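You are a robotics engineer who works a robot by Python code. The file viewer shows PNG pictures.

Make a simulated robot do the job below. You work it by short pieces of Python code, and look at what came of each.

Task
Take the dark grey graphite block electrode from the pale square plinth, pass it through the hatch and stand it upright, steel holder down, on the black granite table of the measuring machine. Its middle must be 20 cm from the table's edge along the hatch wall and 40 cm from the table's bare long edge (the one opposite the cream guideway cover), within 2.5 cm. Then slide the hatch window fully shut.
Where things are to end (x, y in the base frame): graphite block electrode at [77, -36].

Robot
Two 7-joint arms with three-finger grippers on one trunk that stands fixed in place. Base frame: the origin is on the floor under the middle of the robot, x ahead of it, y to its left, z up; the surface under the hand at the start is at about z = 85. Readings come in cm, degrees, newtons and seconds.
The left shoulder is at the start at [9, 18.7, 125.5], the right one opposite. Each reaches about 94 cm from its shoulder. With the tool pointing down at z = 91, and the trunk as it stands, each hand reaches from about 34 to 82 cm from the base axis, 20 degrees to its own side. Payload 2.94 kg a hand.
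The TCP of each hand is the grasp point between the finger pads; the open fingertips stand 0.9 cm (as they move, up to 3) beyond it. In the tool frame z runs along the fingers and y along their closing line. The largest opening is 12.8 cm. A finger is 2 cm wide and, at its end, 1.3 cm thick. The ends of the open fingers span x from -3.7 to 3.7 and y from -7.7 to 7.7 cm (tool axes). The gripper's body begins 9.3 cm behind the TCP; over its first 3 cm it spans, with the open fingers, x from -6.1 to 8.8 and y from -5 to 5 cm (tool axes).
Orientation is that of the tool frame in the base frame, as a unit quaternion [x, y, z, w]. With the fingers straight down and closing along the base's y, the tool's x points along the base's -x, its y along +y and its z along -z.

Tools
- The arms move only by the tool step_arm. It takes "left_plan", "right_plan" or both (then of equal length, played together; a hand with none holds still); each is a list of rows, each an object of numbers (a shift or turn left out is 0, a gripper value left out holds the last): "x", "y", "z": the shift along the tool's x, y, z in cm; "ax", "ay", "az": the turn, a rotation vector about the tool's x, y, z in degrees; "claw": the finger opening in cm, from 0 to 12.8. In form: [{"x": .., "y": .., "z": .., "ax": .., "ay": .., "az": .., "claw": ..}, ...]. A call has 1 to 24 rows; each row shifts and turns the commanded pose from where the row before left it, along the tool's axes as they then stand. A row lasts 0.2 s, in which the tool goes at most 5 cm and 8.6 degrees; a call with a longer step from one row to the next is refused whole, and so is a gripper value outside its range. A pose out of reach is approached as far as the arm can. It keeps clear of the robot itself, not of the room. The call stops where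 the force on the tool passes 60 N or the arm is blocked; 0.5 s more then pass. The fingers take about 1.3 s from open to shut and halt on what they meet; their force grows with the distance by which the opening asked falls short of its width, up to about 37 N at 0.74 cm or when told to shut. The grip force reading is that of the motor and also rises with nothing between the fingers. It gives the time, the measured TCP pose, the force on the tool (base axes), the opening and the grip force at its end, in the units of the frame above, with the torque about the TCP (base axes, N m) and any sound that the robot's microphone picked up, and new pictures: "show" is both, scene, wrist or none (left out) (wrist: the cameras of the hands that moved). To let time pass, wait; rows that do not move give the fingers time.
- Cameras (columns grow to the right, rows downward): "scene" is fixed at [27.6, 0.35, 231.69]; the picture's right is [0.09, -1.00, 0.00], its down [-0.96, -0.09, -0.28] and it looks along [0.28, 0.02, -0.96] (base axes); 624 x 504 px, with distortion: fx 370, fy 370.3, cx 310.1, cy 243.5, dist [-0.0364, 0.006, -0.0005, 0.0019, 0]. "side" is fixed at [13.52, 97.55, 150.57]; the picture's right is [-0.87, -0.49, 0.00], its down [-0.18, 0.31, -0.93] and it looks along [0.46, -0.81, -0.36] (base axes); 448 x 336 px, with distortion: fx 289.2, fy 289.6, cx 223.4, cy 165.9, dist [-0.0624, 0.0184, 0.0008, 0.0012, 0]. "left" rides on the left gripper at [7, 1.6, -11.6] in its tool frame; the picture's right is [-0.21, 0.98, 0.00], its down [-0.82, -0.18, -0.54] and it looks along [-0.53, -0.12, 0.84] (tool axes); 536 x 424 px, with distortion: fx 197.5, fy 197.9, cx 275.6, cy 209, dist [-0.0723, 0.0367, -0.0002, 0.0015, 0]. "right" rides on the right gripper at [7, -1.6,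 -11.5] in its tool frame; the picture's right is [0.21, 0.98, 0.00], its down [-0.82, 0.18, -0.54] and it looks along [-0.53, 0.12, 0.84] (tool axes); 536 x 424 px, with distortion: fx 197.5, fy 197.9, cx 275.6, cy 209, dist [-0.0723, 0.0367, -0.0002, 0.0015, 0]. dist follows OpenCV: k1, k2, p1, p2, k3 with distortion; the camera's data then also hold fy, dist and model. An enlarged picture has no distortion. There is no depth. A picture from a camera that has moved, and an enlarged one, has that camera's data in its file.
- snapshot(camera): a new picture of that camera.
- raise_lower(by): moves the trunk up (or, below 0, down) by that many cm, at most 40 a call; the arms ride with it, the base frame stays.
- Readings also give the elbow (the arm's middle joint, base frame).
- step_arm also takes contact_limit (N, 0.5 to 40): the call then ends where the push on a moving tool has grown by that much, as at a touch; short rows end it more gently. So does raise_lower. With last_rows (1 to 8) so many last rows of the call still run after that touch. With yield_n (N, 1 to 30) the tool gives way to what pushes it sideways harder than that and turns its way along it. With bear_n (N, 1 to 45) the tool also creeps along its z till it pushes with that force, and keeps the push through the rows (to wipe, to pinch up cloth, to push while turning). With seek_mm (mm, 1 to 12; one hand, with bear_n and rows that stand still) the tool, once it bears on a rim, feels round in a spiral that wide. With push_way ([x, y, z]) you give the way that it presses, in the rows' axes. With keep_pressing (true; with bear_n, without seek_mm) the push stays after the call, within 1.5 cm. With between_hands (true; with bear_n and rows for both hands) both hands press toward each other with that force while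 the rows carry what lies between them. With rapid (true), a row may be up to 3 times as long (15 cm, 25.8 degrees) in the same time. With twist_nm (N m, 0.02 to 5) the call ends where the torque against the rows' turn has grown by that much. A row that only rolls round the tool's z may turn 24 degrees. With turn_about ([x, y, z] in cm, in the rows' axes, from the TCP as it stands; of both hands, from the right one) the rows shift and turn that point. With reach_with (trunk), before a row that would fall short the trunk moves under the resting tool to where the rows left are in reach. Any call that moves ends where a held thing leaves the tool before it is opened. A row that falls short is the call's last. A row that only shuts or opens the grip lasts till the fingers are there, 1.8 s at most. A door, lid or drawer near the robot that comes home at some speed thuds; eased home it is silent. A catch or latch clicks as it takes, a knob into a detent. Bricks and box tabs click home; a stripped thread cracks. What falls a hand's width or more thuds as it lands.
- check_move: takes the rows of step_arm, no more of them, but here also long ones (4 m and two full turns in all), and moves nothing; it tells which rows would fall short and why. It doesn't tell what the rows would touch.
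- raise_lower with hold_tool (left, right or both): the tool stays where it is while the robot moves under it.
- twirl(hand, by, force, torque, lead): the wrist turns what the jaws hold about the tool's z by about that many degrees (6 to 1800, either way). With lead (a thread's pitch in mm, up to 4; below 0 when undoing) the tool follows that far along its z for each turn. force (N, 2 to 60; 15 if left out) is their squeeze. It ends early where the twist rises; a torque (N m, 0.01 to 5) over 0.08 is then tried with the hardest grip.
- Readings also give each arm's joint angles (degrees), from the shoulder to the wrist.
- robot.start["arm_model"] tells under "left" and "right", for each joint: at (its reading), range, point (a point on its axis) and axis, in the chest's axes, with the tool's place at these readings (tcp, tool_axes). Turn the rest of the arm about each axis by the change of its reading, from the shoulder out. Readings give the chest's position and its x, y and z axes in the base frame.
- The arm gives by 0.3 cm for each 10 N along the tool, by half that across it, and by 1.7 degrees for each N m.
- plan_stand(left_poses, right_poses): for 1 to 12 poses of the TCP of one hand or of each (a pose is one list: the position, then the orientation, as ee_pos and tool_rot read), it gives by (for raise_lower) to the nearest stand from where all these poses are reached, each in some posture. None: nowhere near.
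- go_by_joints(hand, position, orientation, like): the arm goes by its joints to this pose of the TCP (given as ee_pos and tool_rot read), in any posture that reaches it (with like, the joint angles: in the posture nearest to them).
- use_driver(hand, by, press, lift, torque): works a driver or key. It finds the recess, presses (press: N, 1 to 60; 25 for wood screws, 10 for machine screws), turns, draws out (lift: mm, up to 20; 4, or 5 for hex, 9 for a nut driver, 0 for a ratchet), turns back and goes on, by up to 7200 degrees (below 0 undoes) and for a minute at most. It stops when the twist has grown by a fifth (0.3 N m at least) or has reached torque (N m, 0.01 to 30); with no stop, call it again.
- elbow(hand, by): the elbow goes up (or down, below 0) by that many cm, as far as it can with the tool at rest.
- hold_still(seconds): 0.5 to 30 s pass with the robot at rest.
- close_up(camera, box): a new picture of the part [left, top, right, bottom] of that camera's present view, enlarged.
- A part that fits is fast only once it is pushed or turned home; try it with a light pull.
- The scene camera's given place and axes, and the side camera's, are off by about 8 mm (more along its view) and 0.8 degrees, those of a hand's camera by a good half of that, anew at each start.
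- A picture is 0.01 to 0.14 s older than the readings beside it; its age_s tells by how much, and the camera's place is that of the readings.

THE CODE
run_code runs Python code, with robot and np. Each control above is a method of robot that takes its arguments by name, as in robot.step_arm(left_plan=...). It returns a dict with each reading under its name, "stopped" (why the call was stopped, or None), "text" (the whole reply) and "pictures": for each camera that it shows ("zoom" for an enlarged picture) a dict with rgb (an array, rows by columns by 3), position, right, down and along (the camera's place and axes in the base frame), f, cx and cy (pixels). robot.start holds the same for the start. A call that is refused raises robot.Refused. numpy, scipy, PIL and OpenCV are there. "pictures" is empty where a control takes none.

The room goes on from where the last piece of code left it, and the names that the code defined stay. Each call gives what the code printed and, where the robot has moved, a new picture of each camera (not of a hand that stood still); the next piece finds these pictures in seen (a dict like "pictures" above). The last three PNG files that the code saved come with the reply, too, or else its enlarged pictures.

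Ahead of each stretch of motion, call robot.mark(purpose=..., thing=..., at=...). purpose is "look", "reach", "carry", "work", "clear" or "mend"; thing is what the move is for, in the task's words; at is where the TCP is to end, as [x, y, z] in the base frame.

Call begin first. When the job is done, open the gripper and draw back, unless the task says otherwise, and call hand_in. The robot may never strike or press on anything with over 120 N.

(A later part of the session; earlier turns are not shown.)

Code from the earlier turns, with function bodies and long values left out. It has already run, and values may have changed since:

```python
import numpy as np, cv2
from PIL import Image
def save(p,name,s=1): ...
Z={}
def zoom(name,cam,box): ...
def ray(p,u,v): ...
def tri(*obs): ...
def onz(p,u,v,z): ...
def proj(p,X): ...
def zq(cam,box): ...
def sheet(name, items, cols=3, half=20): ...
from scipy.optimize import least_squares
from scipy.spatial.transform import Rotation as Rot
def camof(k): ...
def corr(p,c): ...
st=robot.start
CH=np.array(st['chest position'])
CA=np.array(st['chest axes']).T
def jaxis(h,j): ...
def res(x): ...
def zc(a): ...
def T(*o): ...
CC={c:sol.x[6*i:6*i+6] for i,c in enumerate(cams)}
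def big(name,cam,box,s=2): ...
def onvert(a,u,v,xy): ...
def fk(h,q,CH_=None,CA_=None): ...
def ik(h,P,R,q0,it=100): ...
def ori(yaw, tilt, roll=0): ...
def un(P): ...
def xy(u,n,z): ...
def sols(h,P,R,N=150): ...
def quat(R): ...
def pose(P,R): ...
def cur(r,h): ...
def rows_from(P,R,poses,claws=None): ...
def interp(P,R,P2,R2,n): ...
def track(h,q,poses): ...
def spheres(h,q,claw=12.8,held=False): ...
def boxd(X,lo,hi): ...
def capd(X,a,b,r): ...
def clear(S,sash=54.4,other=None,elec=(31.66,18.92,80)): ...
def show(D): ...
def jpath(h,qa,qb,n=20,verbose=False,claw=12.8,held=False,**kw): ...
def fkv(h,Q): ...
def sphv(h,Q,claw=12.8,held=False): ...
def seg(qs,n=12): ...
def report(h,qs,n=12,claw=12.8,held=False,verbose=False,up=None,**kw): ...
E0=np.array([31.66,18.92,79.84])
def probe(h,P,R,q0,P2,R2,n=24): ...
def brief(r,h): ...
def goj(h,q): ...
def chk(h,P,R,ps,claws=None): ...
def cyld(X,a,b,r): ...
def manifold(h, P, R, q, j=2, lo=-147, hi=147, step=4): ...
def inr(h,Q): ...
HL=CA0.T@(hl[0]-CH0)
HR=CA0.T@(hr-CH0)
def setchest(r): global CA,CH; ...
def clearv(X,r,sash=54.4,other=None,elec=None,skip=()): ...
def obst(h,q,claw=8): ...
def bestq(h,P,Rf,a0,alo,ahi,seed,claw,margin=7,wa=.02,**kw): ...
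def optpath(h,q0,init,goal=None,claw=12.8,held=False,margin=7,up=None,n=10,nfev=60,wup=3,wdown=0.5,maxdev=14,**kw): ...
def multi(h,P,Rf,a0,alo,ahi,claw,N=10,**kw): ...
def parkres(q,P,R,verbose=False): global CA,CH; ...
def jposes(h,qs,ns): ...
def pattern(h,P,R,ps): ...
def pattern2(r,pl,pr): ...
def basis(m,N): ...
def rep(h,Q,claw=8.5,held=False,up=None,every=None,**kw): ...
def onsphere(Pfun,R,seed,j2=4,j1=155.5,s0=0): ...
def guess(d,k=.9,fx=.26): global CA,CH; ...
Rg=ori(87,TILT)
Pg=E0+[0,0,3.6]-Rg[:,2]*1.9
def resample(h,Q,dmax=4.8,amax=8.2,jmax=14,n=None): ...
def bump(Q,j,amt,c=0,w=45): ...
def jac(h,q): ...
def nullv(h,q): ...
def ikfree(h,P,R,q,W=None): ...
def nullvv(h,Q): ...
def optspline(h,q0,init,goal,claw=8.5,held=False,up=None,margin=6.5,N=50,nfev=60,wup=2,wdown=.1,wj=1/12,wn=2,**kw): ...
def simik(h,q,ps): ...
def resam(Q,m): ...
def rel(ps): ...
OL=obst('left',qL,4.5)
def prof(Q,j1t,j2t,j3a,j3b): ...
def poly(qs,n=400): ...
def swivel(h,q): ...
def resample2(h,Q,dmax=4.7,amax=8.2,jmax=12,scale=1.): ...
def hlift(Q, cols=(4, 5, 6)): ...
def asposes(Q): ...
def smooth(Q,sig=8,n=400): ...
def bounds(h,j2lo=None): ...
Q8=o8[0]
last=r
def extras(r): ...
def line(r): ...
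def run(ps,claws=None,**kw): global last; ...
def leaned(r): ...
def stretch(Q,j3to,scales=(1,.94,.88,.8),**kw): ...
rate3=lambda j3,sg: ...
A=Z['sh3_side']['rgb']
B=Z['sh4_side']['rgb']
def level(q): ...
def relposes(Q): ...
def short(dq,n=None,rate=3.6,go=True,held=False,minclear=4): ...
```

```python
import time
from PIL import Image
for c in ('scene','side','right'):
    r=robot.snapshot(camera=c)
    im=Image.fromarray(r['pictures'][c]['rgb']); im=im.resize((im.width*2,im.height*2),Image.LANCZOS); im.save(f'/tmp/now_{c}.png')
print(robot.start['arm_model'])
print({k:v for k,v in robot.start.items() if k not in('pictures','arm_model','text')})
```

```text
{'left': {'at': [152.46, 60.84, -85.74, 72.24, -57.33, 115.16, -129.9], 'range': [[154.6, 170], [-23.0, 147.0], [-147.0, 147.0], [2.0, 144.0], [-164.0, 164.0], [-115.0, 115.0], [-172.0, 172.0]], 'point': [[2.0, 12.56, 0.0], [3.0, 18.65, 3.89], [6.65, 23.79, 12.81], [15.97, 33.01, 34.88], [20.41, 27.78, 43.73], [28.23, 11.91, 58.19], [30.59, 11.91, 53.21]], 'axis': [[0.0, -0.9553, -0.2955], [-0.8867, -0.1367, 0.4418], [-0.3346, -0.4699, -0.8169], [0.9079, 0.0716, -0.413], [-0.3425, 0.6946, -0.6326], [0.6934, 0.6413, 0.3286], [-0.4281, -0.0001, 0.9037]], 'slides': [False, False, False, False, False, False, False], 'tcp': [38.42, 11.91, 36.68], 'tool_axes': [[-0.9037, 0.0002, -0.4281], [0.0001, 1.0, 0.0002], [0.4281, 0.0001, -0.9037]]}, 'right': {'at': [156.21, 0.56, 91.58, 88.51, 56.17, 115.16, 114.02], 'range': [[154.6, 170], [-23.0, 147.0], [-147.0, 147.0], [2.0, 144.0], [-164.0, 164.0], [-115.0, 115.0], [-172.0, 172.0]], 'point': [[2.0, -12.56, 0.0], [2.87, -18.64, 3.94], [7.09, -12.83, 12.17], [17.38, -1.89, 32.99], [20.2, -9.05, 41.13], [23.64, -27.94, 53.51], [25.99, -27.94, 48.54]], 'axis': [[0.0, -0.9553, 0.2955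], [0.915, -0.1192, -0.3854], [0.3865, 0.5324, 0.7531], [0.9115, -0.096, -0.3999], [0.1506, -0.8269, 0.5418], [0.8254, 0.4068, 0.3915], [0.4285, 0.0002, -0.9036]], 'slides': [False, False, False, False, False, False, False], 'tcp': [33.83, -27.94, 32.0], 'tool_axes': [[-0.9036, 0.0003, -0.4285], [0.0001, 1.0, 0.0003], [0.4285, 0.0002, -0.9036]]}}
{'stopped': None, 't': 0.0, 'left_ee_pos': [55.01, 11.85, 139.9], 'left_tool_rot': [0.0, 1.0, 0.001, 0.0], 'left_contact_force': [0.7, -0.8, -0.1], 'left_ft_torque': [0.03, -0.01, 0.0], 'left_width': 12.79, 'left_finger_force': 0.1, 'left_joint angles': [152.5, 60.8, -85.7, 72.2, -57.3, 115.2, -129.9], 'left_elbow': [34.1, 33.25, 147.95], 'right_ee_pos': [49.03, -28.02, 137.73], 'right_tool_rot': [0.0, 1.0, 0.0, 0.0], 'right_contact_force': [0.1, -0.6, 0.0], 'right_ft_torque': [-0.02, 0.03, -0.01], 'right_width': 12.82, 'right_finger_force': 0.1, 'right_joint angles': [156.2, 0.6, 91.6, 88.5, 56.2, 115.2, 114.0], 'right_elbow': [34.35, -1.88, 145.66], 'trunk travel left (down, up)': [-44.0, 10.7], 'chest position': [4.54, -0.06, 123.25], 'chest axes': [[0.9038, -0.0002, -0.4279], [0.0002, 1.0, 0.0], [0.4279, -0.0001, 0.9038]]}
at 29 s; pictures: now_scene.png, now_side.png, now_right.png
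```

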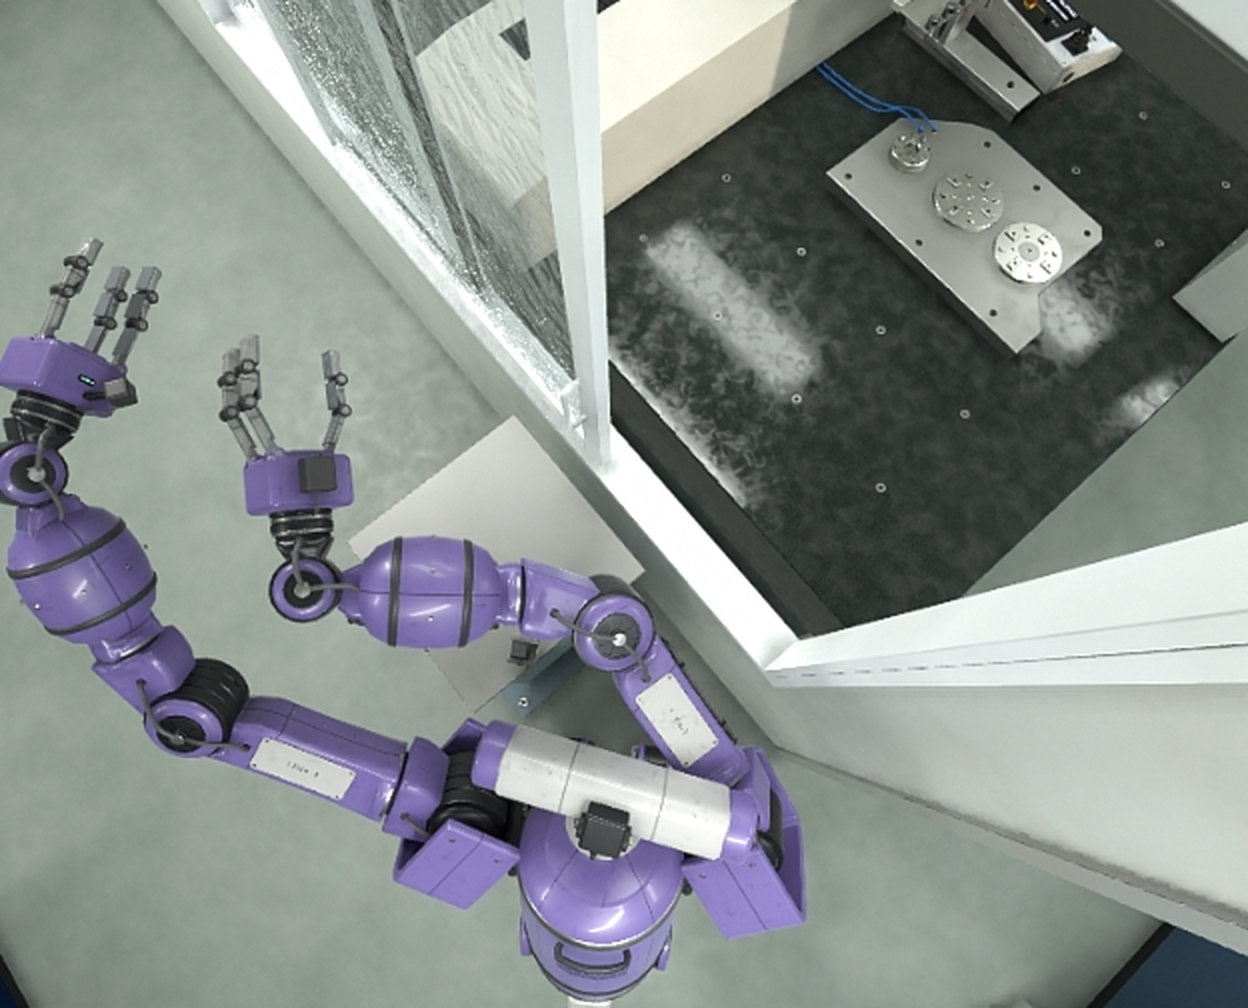

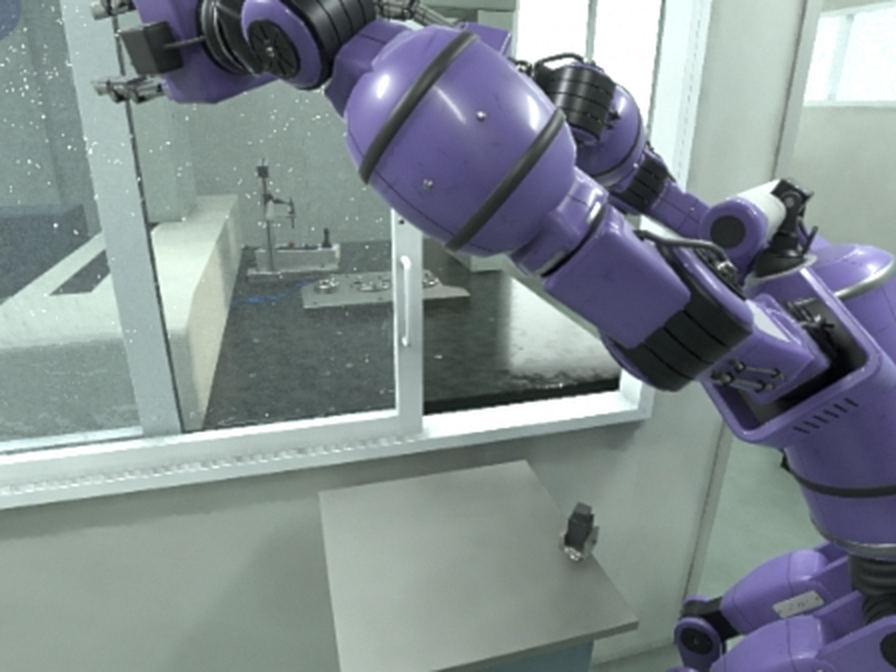

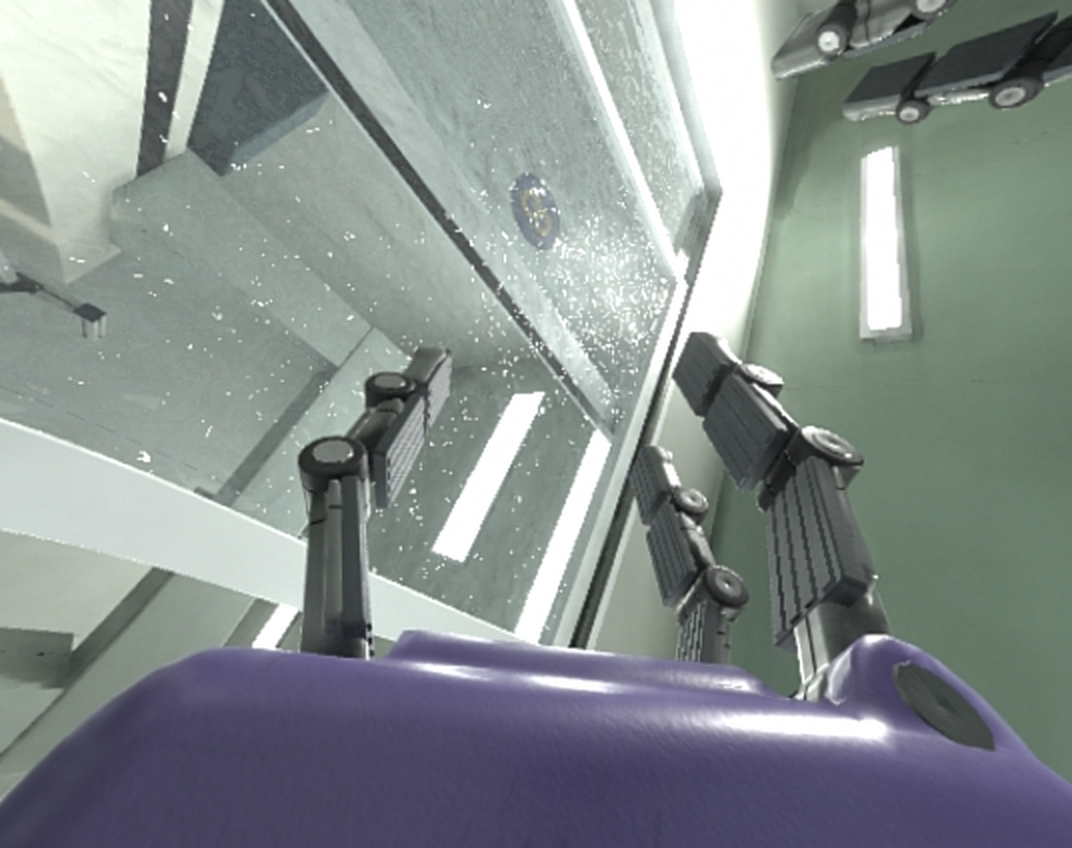

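```python
a=Image.fromarray(robot.start['pictures']['scene']['rgb']).crop((170,320,440,504)).resize((1080,736),Image.LANCZOS); a.save('/tmp/start_head.png')
r=robot.close_up(camera='scene',box=[170,320,440,504]); Image.fromarray(r['pictures']['zoom']['rgb']).resize((1080,736),Image.LANCZOS).save('/tmp/now_head.png')
r=robot.close_up(camera='scene',box=[310,345,420,475]); im=Image.fromarray(r['pictures']['zoom']['rgb']); im.resize((im.width*2,im.height*2),Image.LANCZOS).save('/tmp/now_rsh.png')
```

```text
at 29 s; pictures: start_head.png, now_head.png, now_rsh.png
```

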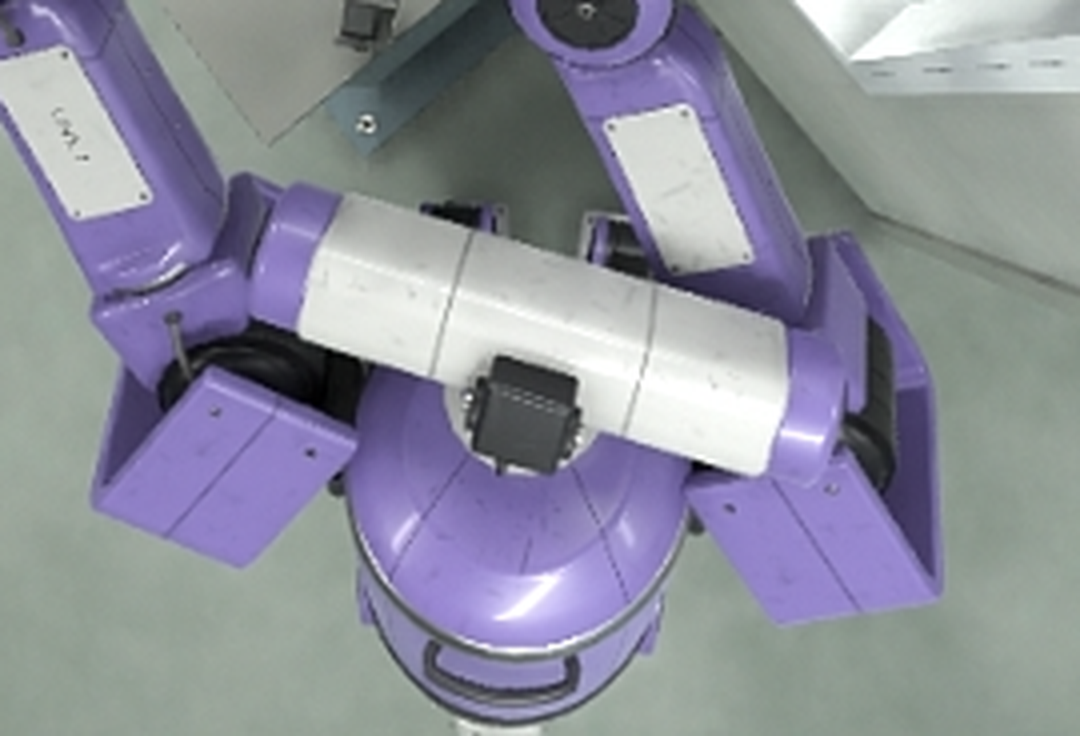

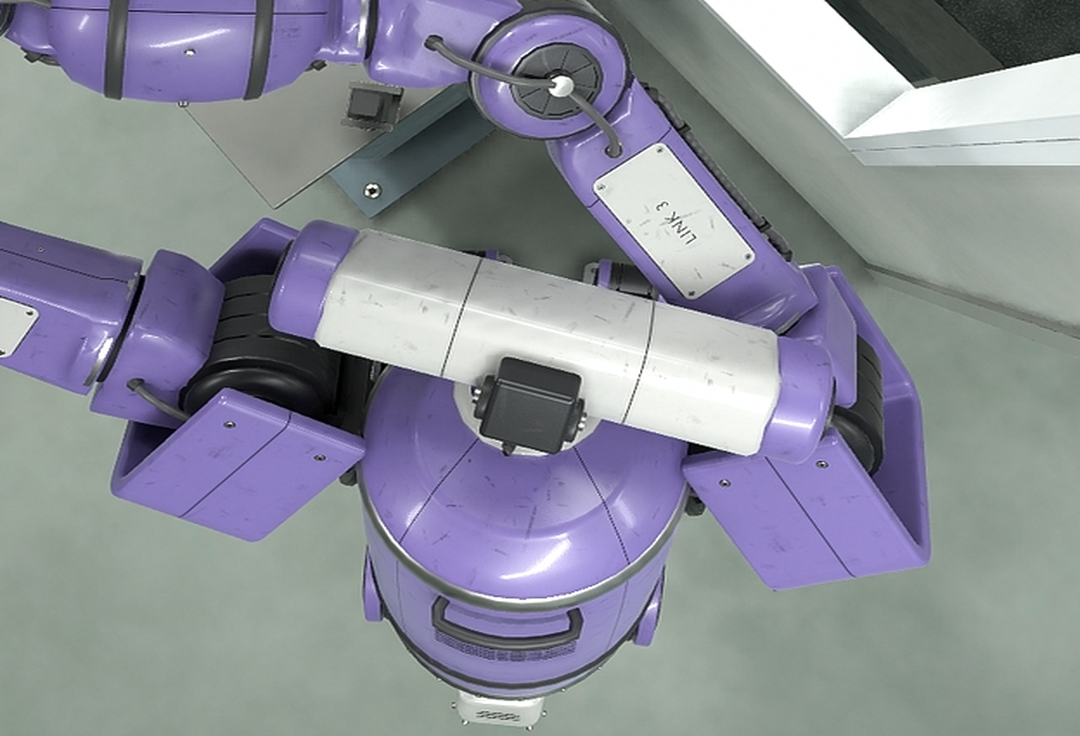

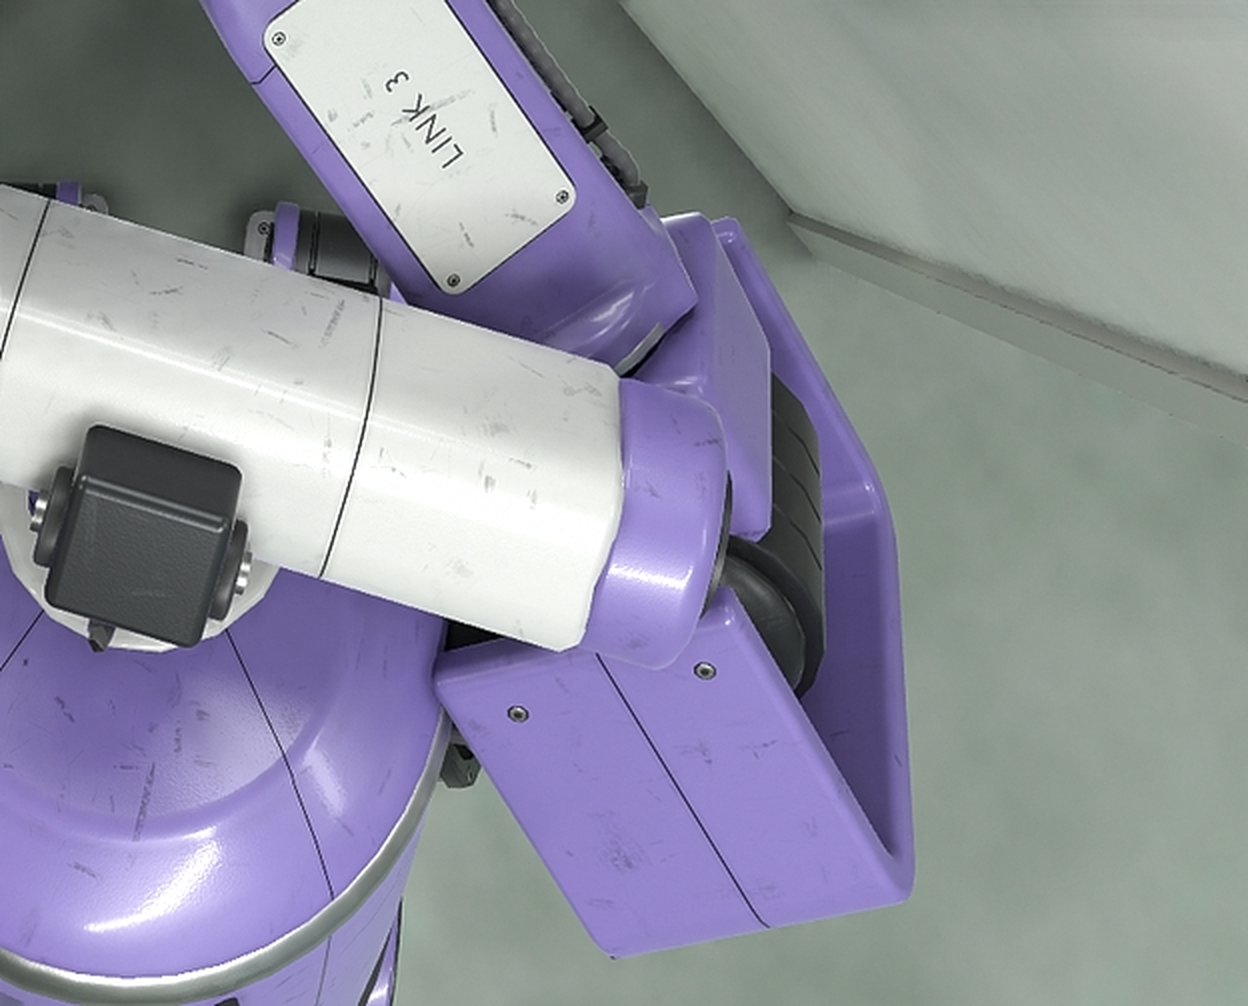

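```python
setchest(last)
for dq in ([1.0,-1.2,-22,4.5,-15,-1,-9.5],[.6,-1.2,-22,4.5,-15,-1,-9.5],[1.5,-1.2,-22,4.5,-15,-1,-9.5],[1.2,-1,-40,18,-18,18,-23],[1.3,0,-55,39,11,58,-28],[2.5,0,-55,39,11,58,-28],[4,0,-55,39,11,58,-28]):
    try: print(short(dq,go=False))
    except Exception as e: print('E',repr(e)[:200])
```

```text
plan [156.5   2.  -84.1  62.1  -0.1 -81.9 109.4] [ 54.6  41.  153.3] clear 6.7 level 154.74 156.46
r:.......
plan [156.1   2.  -84.1  62.1   0.  -81.8 109.5] [ 55.   40.9 152.9] clear 6.9 level 154.74 156.06
r:.......
plan [157.    2.  -84.1  62.1  -0.3 -81.9 109.3] [ 54.2  41.  153.8] clear 6.4 level 154.74 156.96
r:.......
plan [ 156.7    2.2 -102.1   75.6   -6.9  -63.2   92.5] [ 50.   50.6 137.3] clear 4.3 level 154.74 157.4
r:............
plan [ 156.8    3.2 -117.1   96.6   12.2  -25.6   73. ] [ 42.   44.  101.7] clear 3.0 level 154.74 158.17
E AssertionError()
plan [ 158.     3.2 -117.1   96.6   12.   -25.7   72.5] [ 42.1  44.3 102.6] clear 2.6 level 154.74 159.37
E AssertionError()
plan [ 159.5    3.2 -117.1   96.6   11.8  -25.7   71.9] [ 42.1  44.6 103.7] clear 2.0 level 154.74 160.87
E AssertionError()
at 29 s; pictures: scene, side
```

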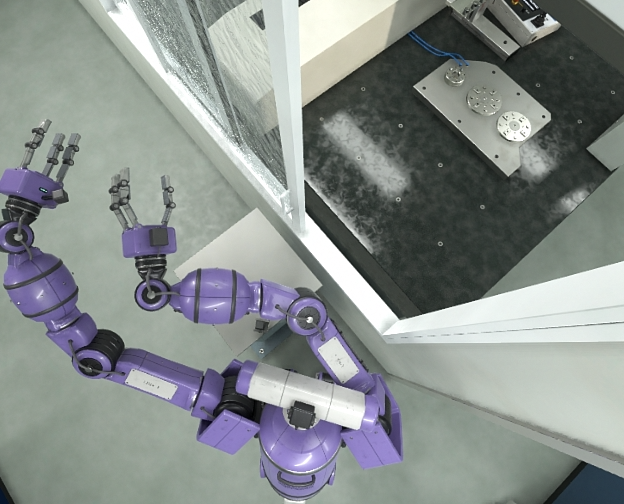

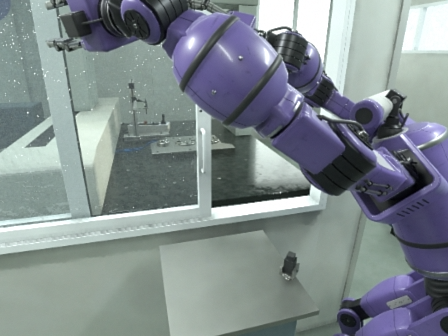

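```python
def follow(Q,j3to,j1,j2,ramp=.5):
    q=np.array(last['right_joint angles']); i=int(np.argmin(np.abs(Q[:,2:]-q[2:]).sum(1))); sg=np.sign(Q[-1,2]-Q[0,2])
    k=int(np.argmax(sg*(Q[:,2]-j3to)>=0)) or len(Q)-1
    W=Q[i:k+1].copy(); t=np.linspace(0,1,len(W))[:,None]; W+=(q-W[0])*(1-t)
    e=1-(1-t[:,0])**(1/ramp)
    W[:,0]=q[0]+(j1-q[0])*e; W[:,1]=q[1]+(j2-q[1])*e
    return hlift(W)
def go(Q,held=False,claw=8.5,do=True,minclear=4,rate=3.6,claws=None,**kw):
    X,r_,P_,R_=sphv('right',Q,claw,held); D=clearv(X,r_,other=OL,skip=('head','lintel','torso')); c={k:round(float(v.min()),1) for k,v in D.items() if v.min()<10}
    print('plan',Q[-1].round(1),P_[-1].round(1),'clear',c)
    assert min(list(c.values())+[99])>minclear
    n=max(len(resample('right',Q,dmax=4.6,amax=8.0)[0]),int(np.ceil(abs(Q[-1,2]-Q[0,2])/rate)))
    for k in(n,n+1,n+2):
        ps=relposes(resample('right',Q,n=k)[1])[:24]; s=pattern2(last,None,ps)
        if 'x' not in s:
            print(k,s)
            return run(ps,None if claws is None else [claws]*len(ps),**kw) if do else s
    print('check fails',s)
robot.mark(purpose='reach',thing='graphite block electrode',at=[float(v) for v in Pg])
W=follow(Q8,-92,156.5,2.2)
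r=go(W)
```

```text
plan [156.5   2.2 -92.2  65.9  -3.9 -77.8 104.4] [ 53.8  43.8 149.6] clear {'other': 5.7}
9 r:.........
t 31.6 [53.94, 43.85, 149.5] [156.1, 2.2, -91.9, 65.9, -4.5, -77.9, 104.1] F [-0.2, 0.1, 0.0] w 8.53 | stop: None {"right joints allow a turn about the tool's z of": [0.0, 0.0], 'stops so far': 11}
at 32 s; pictures: scene, right, side
```

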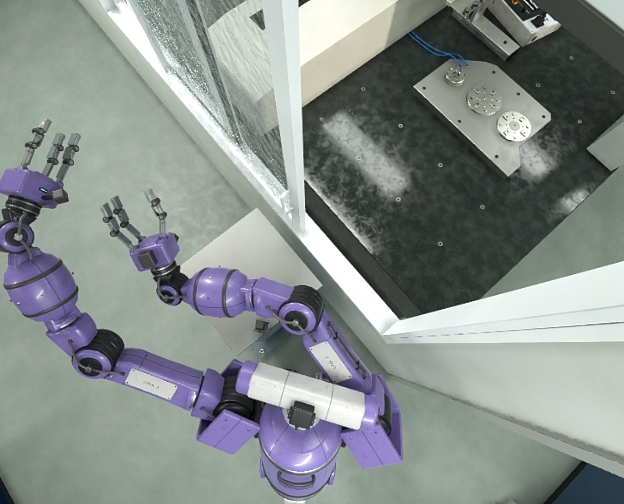

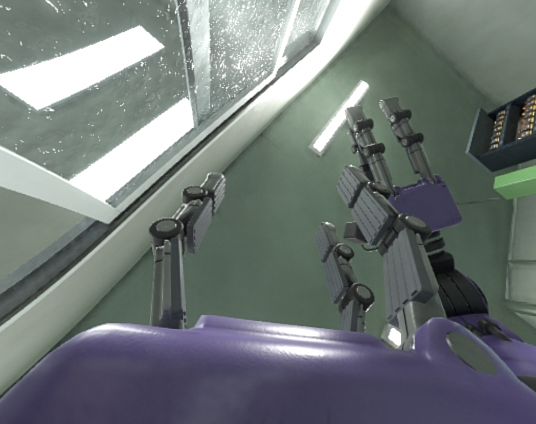

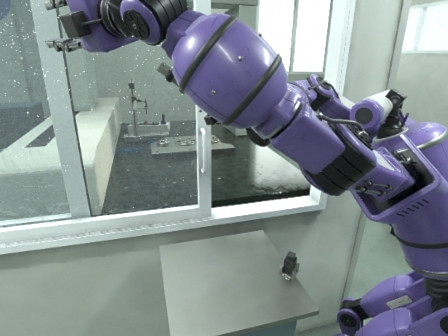

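```python
def solvej1(P,R,seed,j1):
    def f(x):
        p,Rt,_=fkv('right',np.r_[j1,x]); return np.r_[p[0]-P,Rot.from_matrix(R@Rt[0].T).as_rotvec()*30]
    s=least_squares(f,np.array(seed,float)[1:]); return np.r_[j1,s.x],s.cost
q=np.array(last['right_joint angles']); print(fkv('right',q)[0],last['right_ee_pos'])
for yaw in (87,):
  for tilt in (15,20,25,30,35,40):
    R=ori(yaw,tilt); P=E0+[0,0,3.6]-R[:,2]*1.9
    for j1 in (155.8,156.5):
        qq,c=solvej1(P,R,[155,6.5,-136,128,-14,-27,145],j1); print(yaw,tilt,qq.round(1),round(c,4),nullvv('right',qq[None])[0].round(2))
for dy in (13,10,7,4,2,0):
    print(dy,[np.round(v,1) for v in onsphere(lambda s:Pg+[0,dy,s],Rg,np.array([155,6.5,-130,120,10,-20,120]),j2=3.5,j1=156.3)])
```

```text
[[ 53.82  43.79 149.57]] [53.94, 43.85, 149.5]
87 15 [ 155.8    6.7 -127.7  120.6   59.4  -15.    76.8] 0.0 [ 0.26 -0.21 -0.18 -0.01 -0.52  0.31  0.71]
87 15 [ 156.5    6.1 -128.2  120.5   57.9  -14.1   78.9] 0.0 [ 0.23 -0.19 -0.16 -0.01 -0.54  0.28  0.72]
87 20 [ 155.8    6.9 -130.3  123.4   26.4  -15.7  108.1] 0.0 [ 0.15 -0.14 -0.11 -0.01 -0.62  0.1   0.74]
87 20 [ 156.5    6.3 -130.8  123.3   23.4  -15.2  111.6] 0.0 [ 0.15 -0.13 -0.1  -0.01 -0.63  0.09  0.74]
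87 25 [ 155.8    6.4 -133.4  125.8    0.6  -20.3  132.3] 0.0 [ 0.17 -0.17 -0.12 -0.01 -0.6   0.    0.75]
87 25 [ 156.5    5.7 -133.8  125.7   -1.9  -20.3  135.3] 0.0 [ 0.17 -0.17 -0.12 -0.01 -0.6  -0.01  0.75]
87 30 [ 155.8    5.  -136.9  127.7  -15.6  -27.5  147.1] 0.0 [ 0.22 -0.25 -0.16 -0.01 -0.53 -0.1   0.76]
87 30 [ 156.5    4.2 -137.4  127.6  -17.2  -27.8  149.4] 0.0 [ 0.23 -0.25 -0.16 -0.01 -0.53 -0.11  0.76]
87 35 [ 155.8    2.5 -140.9  129.   -25.8  -36.3  156.5] 0.0 [ 0.28 -0.35 -0.19 -0.01 -0.42 -0.21  0.74]
87 35 [ 156.5    1.6 -141.3  129.   -26.8  -36.9  158.3] 0.0 [ 0.28 -0.36 -0.19 -0.01 -0.41 -0.22  0.73]
87 40 [ 155.8   -1.4 -145.3  129.9  -32.4  -46.4  163.2] 0.0 [ 0.31 -0.46 -0.22 -0.02 -0.26 -0.32  0.69]
87 40 [ 156.5   -2.4 -145.7  129.8  -32.9  -47.1  164.7] 0.0 [ 0.32 -0.46 -0.21 -0.02 -0.25 -0.32  0.69]
13 [array([ 156.3,    3.5, -120.7,  110.8,   38.6,  -13.6,   99.6]), np.float64(4.5), np.float64(0.0)]
10 [array([ 156.3,    3.5, -124.7,  115. ,   17.1,  -15.6,  120.2]), np.float64(2.8), np.float64(0.0)]
7 [array([ 156.3,    3.5, -128.6,  118.9,    2.2,  -18.8,  134. ]), np.float64(1.5), np.float64(0.0)]
4 [array([ 156.3,    3.5, -132.5,  122.6,   -8.2,  -22.7,  142.9]), np.float64(0.5), np.float64(0.0)]
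2 [array([ 156.3,    3.5, -135.1,  125. ,  -13.5,  -25.5,  147.1]), np.float64(0.0), np.float64(0.0)]
0 [array([ 156.3,    3.5, -137.8,  127.3,  -17.9,  -28.3,  150.4]), np.float64(-0.4), np.float64(0.0)]
at 32 s; pictures: none, as the robot has not moved
```

```python
W=follow(Q8,-130,156.5,3.0,ramp=.8)
r=go(W,minclear=3.5)
```

```text
plan [ 156.5    3.  -121.3  109.7   38.2  -13.4   96.1] [32.4 31.4 89.6] clear {'plinth': 6.2, 'other': 5.7}
17 r:.................
t 35.4 [32.31, 31.08, 89.43] [155.0, 4.2, -120.2, 110.6, 40.6, -15.2, 92.3] F [-0.2, 1.0, 0.2] w 8.53 | stop: None {"right joints allow a turn about the tool's z of": [0.0, -10.0], 'stops so far': 11}
at 35 s; pictures: scene, right, side
```

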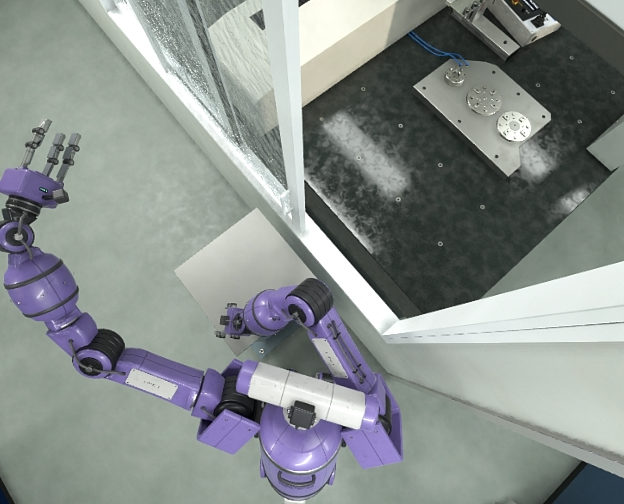

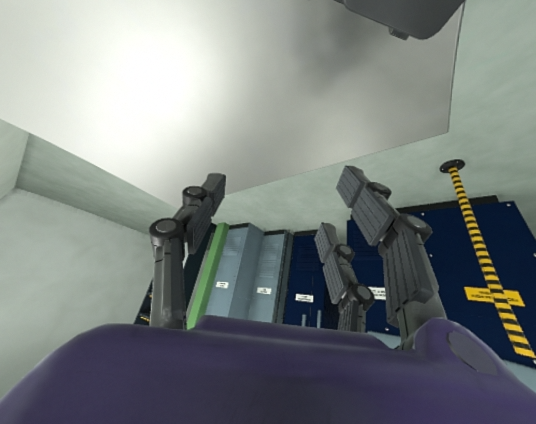

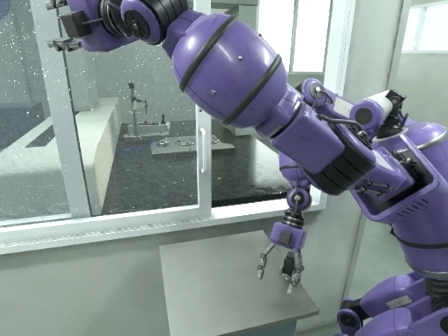

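```python
print(CC)
P,R=cur(last,'right'); print(P,R.round(3),Rot.from_matrix(R@Rg.T).as_rotvec(degrees=True))
big('pg_side','side',[250,225,330,305],1); big('pg_scene','scene',[200,285,290,355],1); big('pg_right','right',[0,0,536,424],1)
```

```text
{'scene': array([ 0.61,  0.99,  1.46, -1.03, -0.06, -0.35]), 'side': array([ 0.24,  0.26,  0.33, -0.13,  0.03, -0.59]), 'left': array([ 0.01, -0.02,  0.12, -0.08, -0.08, -0.38]), 'right': array([-0.07, -0.28, -0.37,  0.04, -0.45, -0.02])}
[32.31 31.08 89.43] [[ 0.03 -1.    0.04]
 [-0.86 -0.    0.51]
 [-0.51 -0.05 -0.86]] [ 0.34 -2.78  3.01]
at 35 s; pictures: pg_side.png, pg_scene.png, pg_right.png
```

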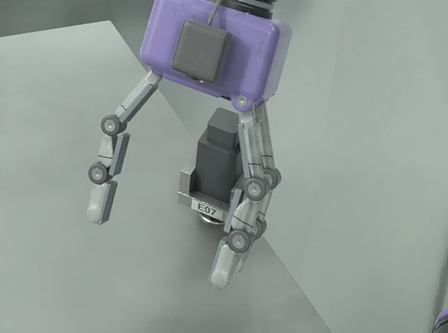

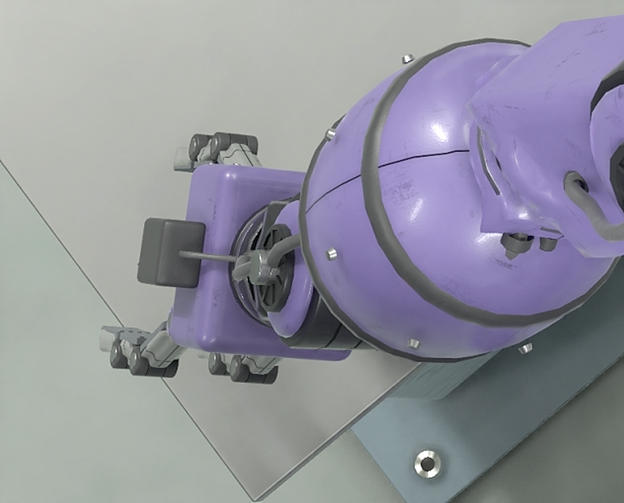

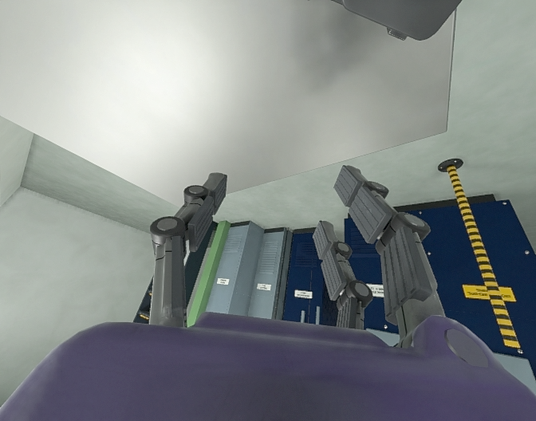

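```python
P,R=cur(last,'right')
dys=[10.5,8,5.7,3.7,2.1,.9,.25,0]; dzs=np.interp(dys,[0,2,4,7,10,13],[0,.25,.65,1.5,2.75,4.35])
rv=Rot.from_matrix(R.T@Rg).as_rotvec()
ps=[(Pg+[dy*np.tan(np.radians(3)),dy,dz],R@Rot.from_rotvec(rv*min(1,(i+1)/3)).as_matrix()) for i,(dy,dz) in enumerate(zip(dys,dzs))]
print(simik('right',np.array(last['right_joint angles']),ps).round(1))
s=pattern2(last,None,ps); print(s)
if 'x' not in s:
    r=run(ps); big('g_side','side',[260,230,320,290],2)
```

```text
[[ 150.3    7.5 -120.2  114.3   37.1  -19.2   92.3]
 [ 146.6   10.5 -120.6  117.7   34.   -22.3   92.6]
 [ 143.8   13.4 -121.2  120.8   31.4  -24.6   92.9]
 [ 141.7   15.9 -121.9  123.5   28.6  -26.7   92.7]
 [ 140.3   17.9 -122.6  125.6   26.6  -28.1   92.5]
 [ 139.4   19.5 -123.2  127.2   25.1  -29.    92.3]
 [ 138.9   20.3 -123.5  128.1   24.3  -29.4   92.2]
 [ 138.7   20.6 -123.7  128.4   23.9  -29.6   92.1]]
r:xxxxxx..  meet the robot's body short by 0.7 cm and 0.0 degrees
at 35 s; pictures: scene, side
```

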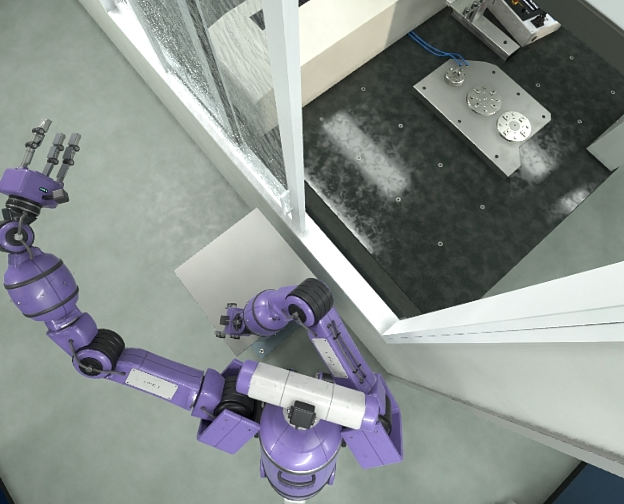

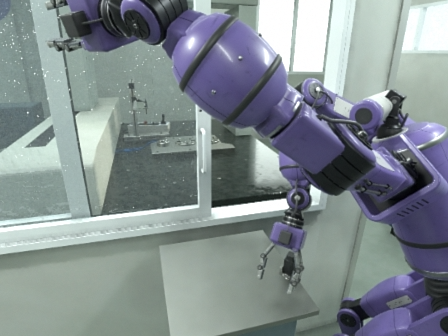

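```python
def placeq(d,j1,j2,tilt,tgt=(77.2,-36.1),seed=(126,90,-95,-47,-35)):
    guess(d)
    def f(x):
        R=ori(x[5],tilt); P=np.array([*tgt,88.4])-R[:,2]*1.9
        p,Rt,_=fkv('right',np.r_[j1,j2,x[:5]]); return np.r_[p[0]-P,Rot.from_matrix(R@Rt[0].T).as_rotvec()*300]
    s=least_squares(f,np.r_[seed,-30]); e=f(s.x)[:3]; el=fkv('right',np.r_[j1,j2,s.x[:5]])[2][0,3]; setchest(last)
    return s.x,e,el
for tilt in (18,24,30,35):
    for k in (0,.7):
        for d in (12,16,20,24):
            out=[]
            for j2 in (4,8,12):
                x,e,el=placeq(d,min(169,155+k*(d-3)),j2,tilt); out.append('j2=%d: j3=%.0f yaw=%.0f err=%.1f'%(j2,x[0],x[5],np.linalg.norm(e)))
            print(tilt,k,d,el.round(0),' | '.join(out))
```

```text
18 0 12 [ 44.  -8. 126.] j2=4: j3=133 yaw=-44 err=7.4 | j2=8: j3=136 yaw=-42 err=5.7 | j2=12: j3=139 yaw=-40 err=4.0
18 0 16 [ 46.  -8. 120.] j2=4: j3=123 yaw=-45 err=4.6 | j2=8: j3=126 yaw=-44 err=2.6 | j2=12: j3=129 yaw=-42 err=0.8
18 0 20 [ 48.  -9. 114.] j2=4: j3=112 yaw=-46 err=2.8 | j2=8: j3=114 yaw=-45 err=0.6 | j2=12: j3=114 yaw=-11 err=0.0
18 0 24 [ 49.  -9. 109.] j2=4: j3=100 yaw=-48 err=2.1 | j2=8: j3=100 yaw=-35 err=0.0 | j2=12: j3=100 yaw=-3 err=0.0
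18 0.7 12 [ 42.  -7. 130.] j2=4: j3=138 yaw=-43 err=10.4 | j2=8: j3=141 yaw=-41 err=8.7 | j2=12: j3=144 yaw=-39 err=7.2
18 0.7 16 [ 43.  -7. 125.] j2=4: j3=132 yaw=-43 err=8.2 | j2=8: j3=135 yaw=-42 err=6.4 | j2=12: j3=137 yaw=-40 err=4.7
18 0.7 20 [ 45.  -7. 121.] j2=4: j3=126 yaw=-44 err=6.5 | j2=8: j3=128 yaw=-43 err=4.5 | j2=12: j3=131 yaw=-41 err=2.6
18 0.7 24 [ 46.  -7. 116.] j2=4: j3=118 yaw=-45 err=5.0 | j2=8: j3=120 yaw=-44 err=2.9 | j2=12: j3=122 yaw=-42 err=0.8
24 0 12 [ 44.  -8. 126.] j2=4: j3=135 yaw=-44 err=5.4 | j2=8: j3=138 yaw=-42 err=3.7 | j2=12: j3=141 yaw=-41 err=2.1
24 0 16 [ 46.  -8. 120.] j2=4: j3=125 yaw=-45 err=2.4 | j2=8: j3=128 yaw=-44 err=0.4 | j2=12: j3=127 yaw=-15 err=0.0
24 0 20 [ 48.  -9. 114.] j2=4: j3=114 yaw=-46 err=0.4 | j2=8: j3=113 yaw=-15 err=0.0 | j2=12: j3=113 yaw=2 err=0.0
24 0 24 [ 49.  -9. 109.] j2=4: j3=100 yaw=-32 err=0.0 | j2=8: j3=100 yaw=-8 err=0.0 | j2=12: j3=101 yaw=7 err=0.0
24 0.7 12 [ 42.  -7. 130.] j2=4: j3=140 yaw=-43 err=8.4 | j2=8: j3=143 yaw=-41 err=6.9 | j2=12: j3=146 yaw=-40 err=5.4
24 0.7 16 [ 43.  -7. 125.] j2=4: j3=134 yaw=-43 err=6.1 | j2=8: j3=137 yaw=-42 err=4.4 | j2=12: j3=139 yaw=-41 err=2.7
24 0.7 20 [ 45.  -7. 121.] j2=4: j3=127 yaw=-44 err=4.2 | j2=8: j3=130 yaw=-43 err=2.3 | j2=12: j3=132 yaw=-41 err=0.4
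24 0.7 24 [ 46.  -8. 116.] j2=4: j3=119 yaw=-45 err=2.6 | j2=8: j3=121 yaw=-44 err=0.5 | j2=12: j3=120 yaw=-15 err=0.0
30 0 12 [ 44.  -8. 126.] j2=4: j3=138 yaw=-44 err=3.6 | j2=8: j3=141 yaw=-42 err=2.0 | j2=12: j3=144 yaw=-41 err=0.4
30 0 16 [ 46.  -8. 120.] j2=4: j3=128 yaw=-45 err=0.3 | j2=8: j3=126 yaw=-19 err=0.0 | j2=12: j3=126 yaw=-5 err=0.0
30 0 20 [ 48.  -9. 114.] j2=4: j3=113 yaw=-19 err=0.0 | j2=8: j3=113 yaw=-4 err=0.0 | j2=12: j3=114 yaw=7 err=0.0
30 0 24 [ 49.  -9. 109.] j2=4: j3=100 yaw=-13 err=0.0 | j2=8: j3=101 yaw=0 err=0.0 | j2=12: j3=101 yaw=12 err=0.0
30 0.7 12 [ 42.  -7. 130.] j2=4: j3=143 yaw=-43 err=6.8 | j2=8: j3=145 yaw=-41 err=5.3 | j2=12: j3=148 yaw=-40 err=3.9
30 0.7 16 [ 43.  -7. 125.] j2=4: j3=136 yaw=-44 err=4.3 | j2=8: j3=139 yaw=-42 err=2.6 | j2=12: j3=142 yaw=-41 err=1.0
30 0.7 20 [ 45.  -7. 121.] j2=4: j3=130 yaw=-44 err=2.2 | j2=8: j3=132 yaw=-43 err=0.3 | j2=12: j3=130 yaw=-17 err=0.0
30 0.7 24 [ 46.  -8. 116.] j2=4: j3=121 yaw=-45 err=0.4 | j2=8: j3=119 yaw=-18 err=0.0 | j2=12: j3=119 yaw=-4 err=0.0
35 0 12 [ 44.  -8. 126.] j2=4: j3=140 yaw=-44 err=2.3 | j2=8: j3=143 yaw=-42 err=0.8 | j2=12: j3=143 yaw=-26 err=0.0
35 0 16 [ 46.  -8. 120.] j2=4: j3=127 yaw=-25 err=0.0 | j2=8: j3=127 yaw=-12 err=0.0 | j2=12: j3=127 yaw=-1 err=0.0
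35 0 20 [ 48.  -9. 114.] j2=4: j3=113 yaw=-11 err=0.0 | j2=8: j3=114 yaw=-0 err=0.0 | j2=12: j3=114 yaw=10 err=0.0
35 0 24 [ 49.  -9. 108.] j2=4: j3=101 yaw=-7 err=0.0 | j2=8: j3=102 yaw=4 err=0.0 | j2=12: j3=103 yaw=14 err=0.0
35 0.7 12 [ 42.  -7. 130.] j2=4: j3=145 yaw=-43 err=5.6 | j2=8: j3=148 yaw=-41 err=4.2 | j2=12: j3=150 yaw=-40 err=2.9
35 0.7 16 [ 43.  -7. 125.] j2=4: j3=139 yaw=-44 err=3.0 | j2=8: j3=141 yaw=-42 err=1.3 | j2=12: j3=142 yaw=-33 err=0.0
35 0.7 20 [ 45.  -7. 121.] j2=4: j3=132 yaw=-45 err=0.7 | j2=8: j3=130 yaw=-24 err=0.0 | j2=12: j3=129 yaw=-10 err=0.0
35 0.7 24 [ 46.  -8. 116.] j2=4: j3=119 yaw=-25 err=0.0 | j2=8: j3=119 yaw=-11 err=0.0 | j2=12: j3=119 yaw=0 err=0.0
at 35 s; pictures: none, as the robot has not moved
```

```python
P,R=cur(last,'right')
def appr(n,bulge=0,tilt=30,nr=.4):
    Rg_=ori(87,tilt); Pg_=E0+[0,0,3.6]-Rg_[:,2]*1.9
    t=np.arange(1,n+1)/n; e=t*t*(3-2*t)*.5+t*.5
    rv=Rot.from_matrix(R.T@Rg_).as_rotvec()
    return [(P+(Pg_-P)*s+[0,0,4*s*(1-s)*(bulge-.75)],R@Rot.from_rotvec(rv*min(1,s/nr)).as_matrix()) for s in e]
for n in (12,18,24):
    for b in (0,.8,-.6):
        print(n,b,pattern2(last,None,appr(n,b)))
```

```text
12 0 r:.xxxxxxxxxxx  meet the robot's body short by 0.9 cm and 1.0 degrees
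12 0.8 r:.x..x.x..x..  meet the robot's body short by 0.6 cm and 0.0 degrees
12 -0.6 r:.x.x.x..x...  meet the robot's body short by 1.0 cm and 1.0 degrees
18 0 r:...x..x..x........  meet the robot's body short by 0.7 cm and 0.0 degrees
18 0.8 r:....x..x...x......  meet the robot's body short by 0.5 cm and 0.0 degrees
18 -0.6 r:...xxxxxxxxxxxx...  meet the robot's body short by 0.6 cm and 0.0 degrees
24 0 r:...x..x..x..............  meet the robot's body short by 0.5 cm and 0.0 degrees
24 0.8 r:.....x...x......x.......  meet the robot's body short by 0.6 cm and 0.0 degrees
24 -0.6 r:....x..x....x...........  meet the robot's body short by 0.5 cm and 0.0 degrees
at 35 s; pictures: scene, side
```

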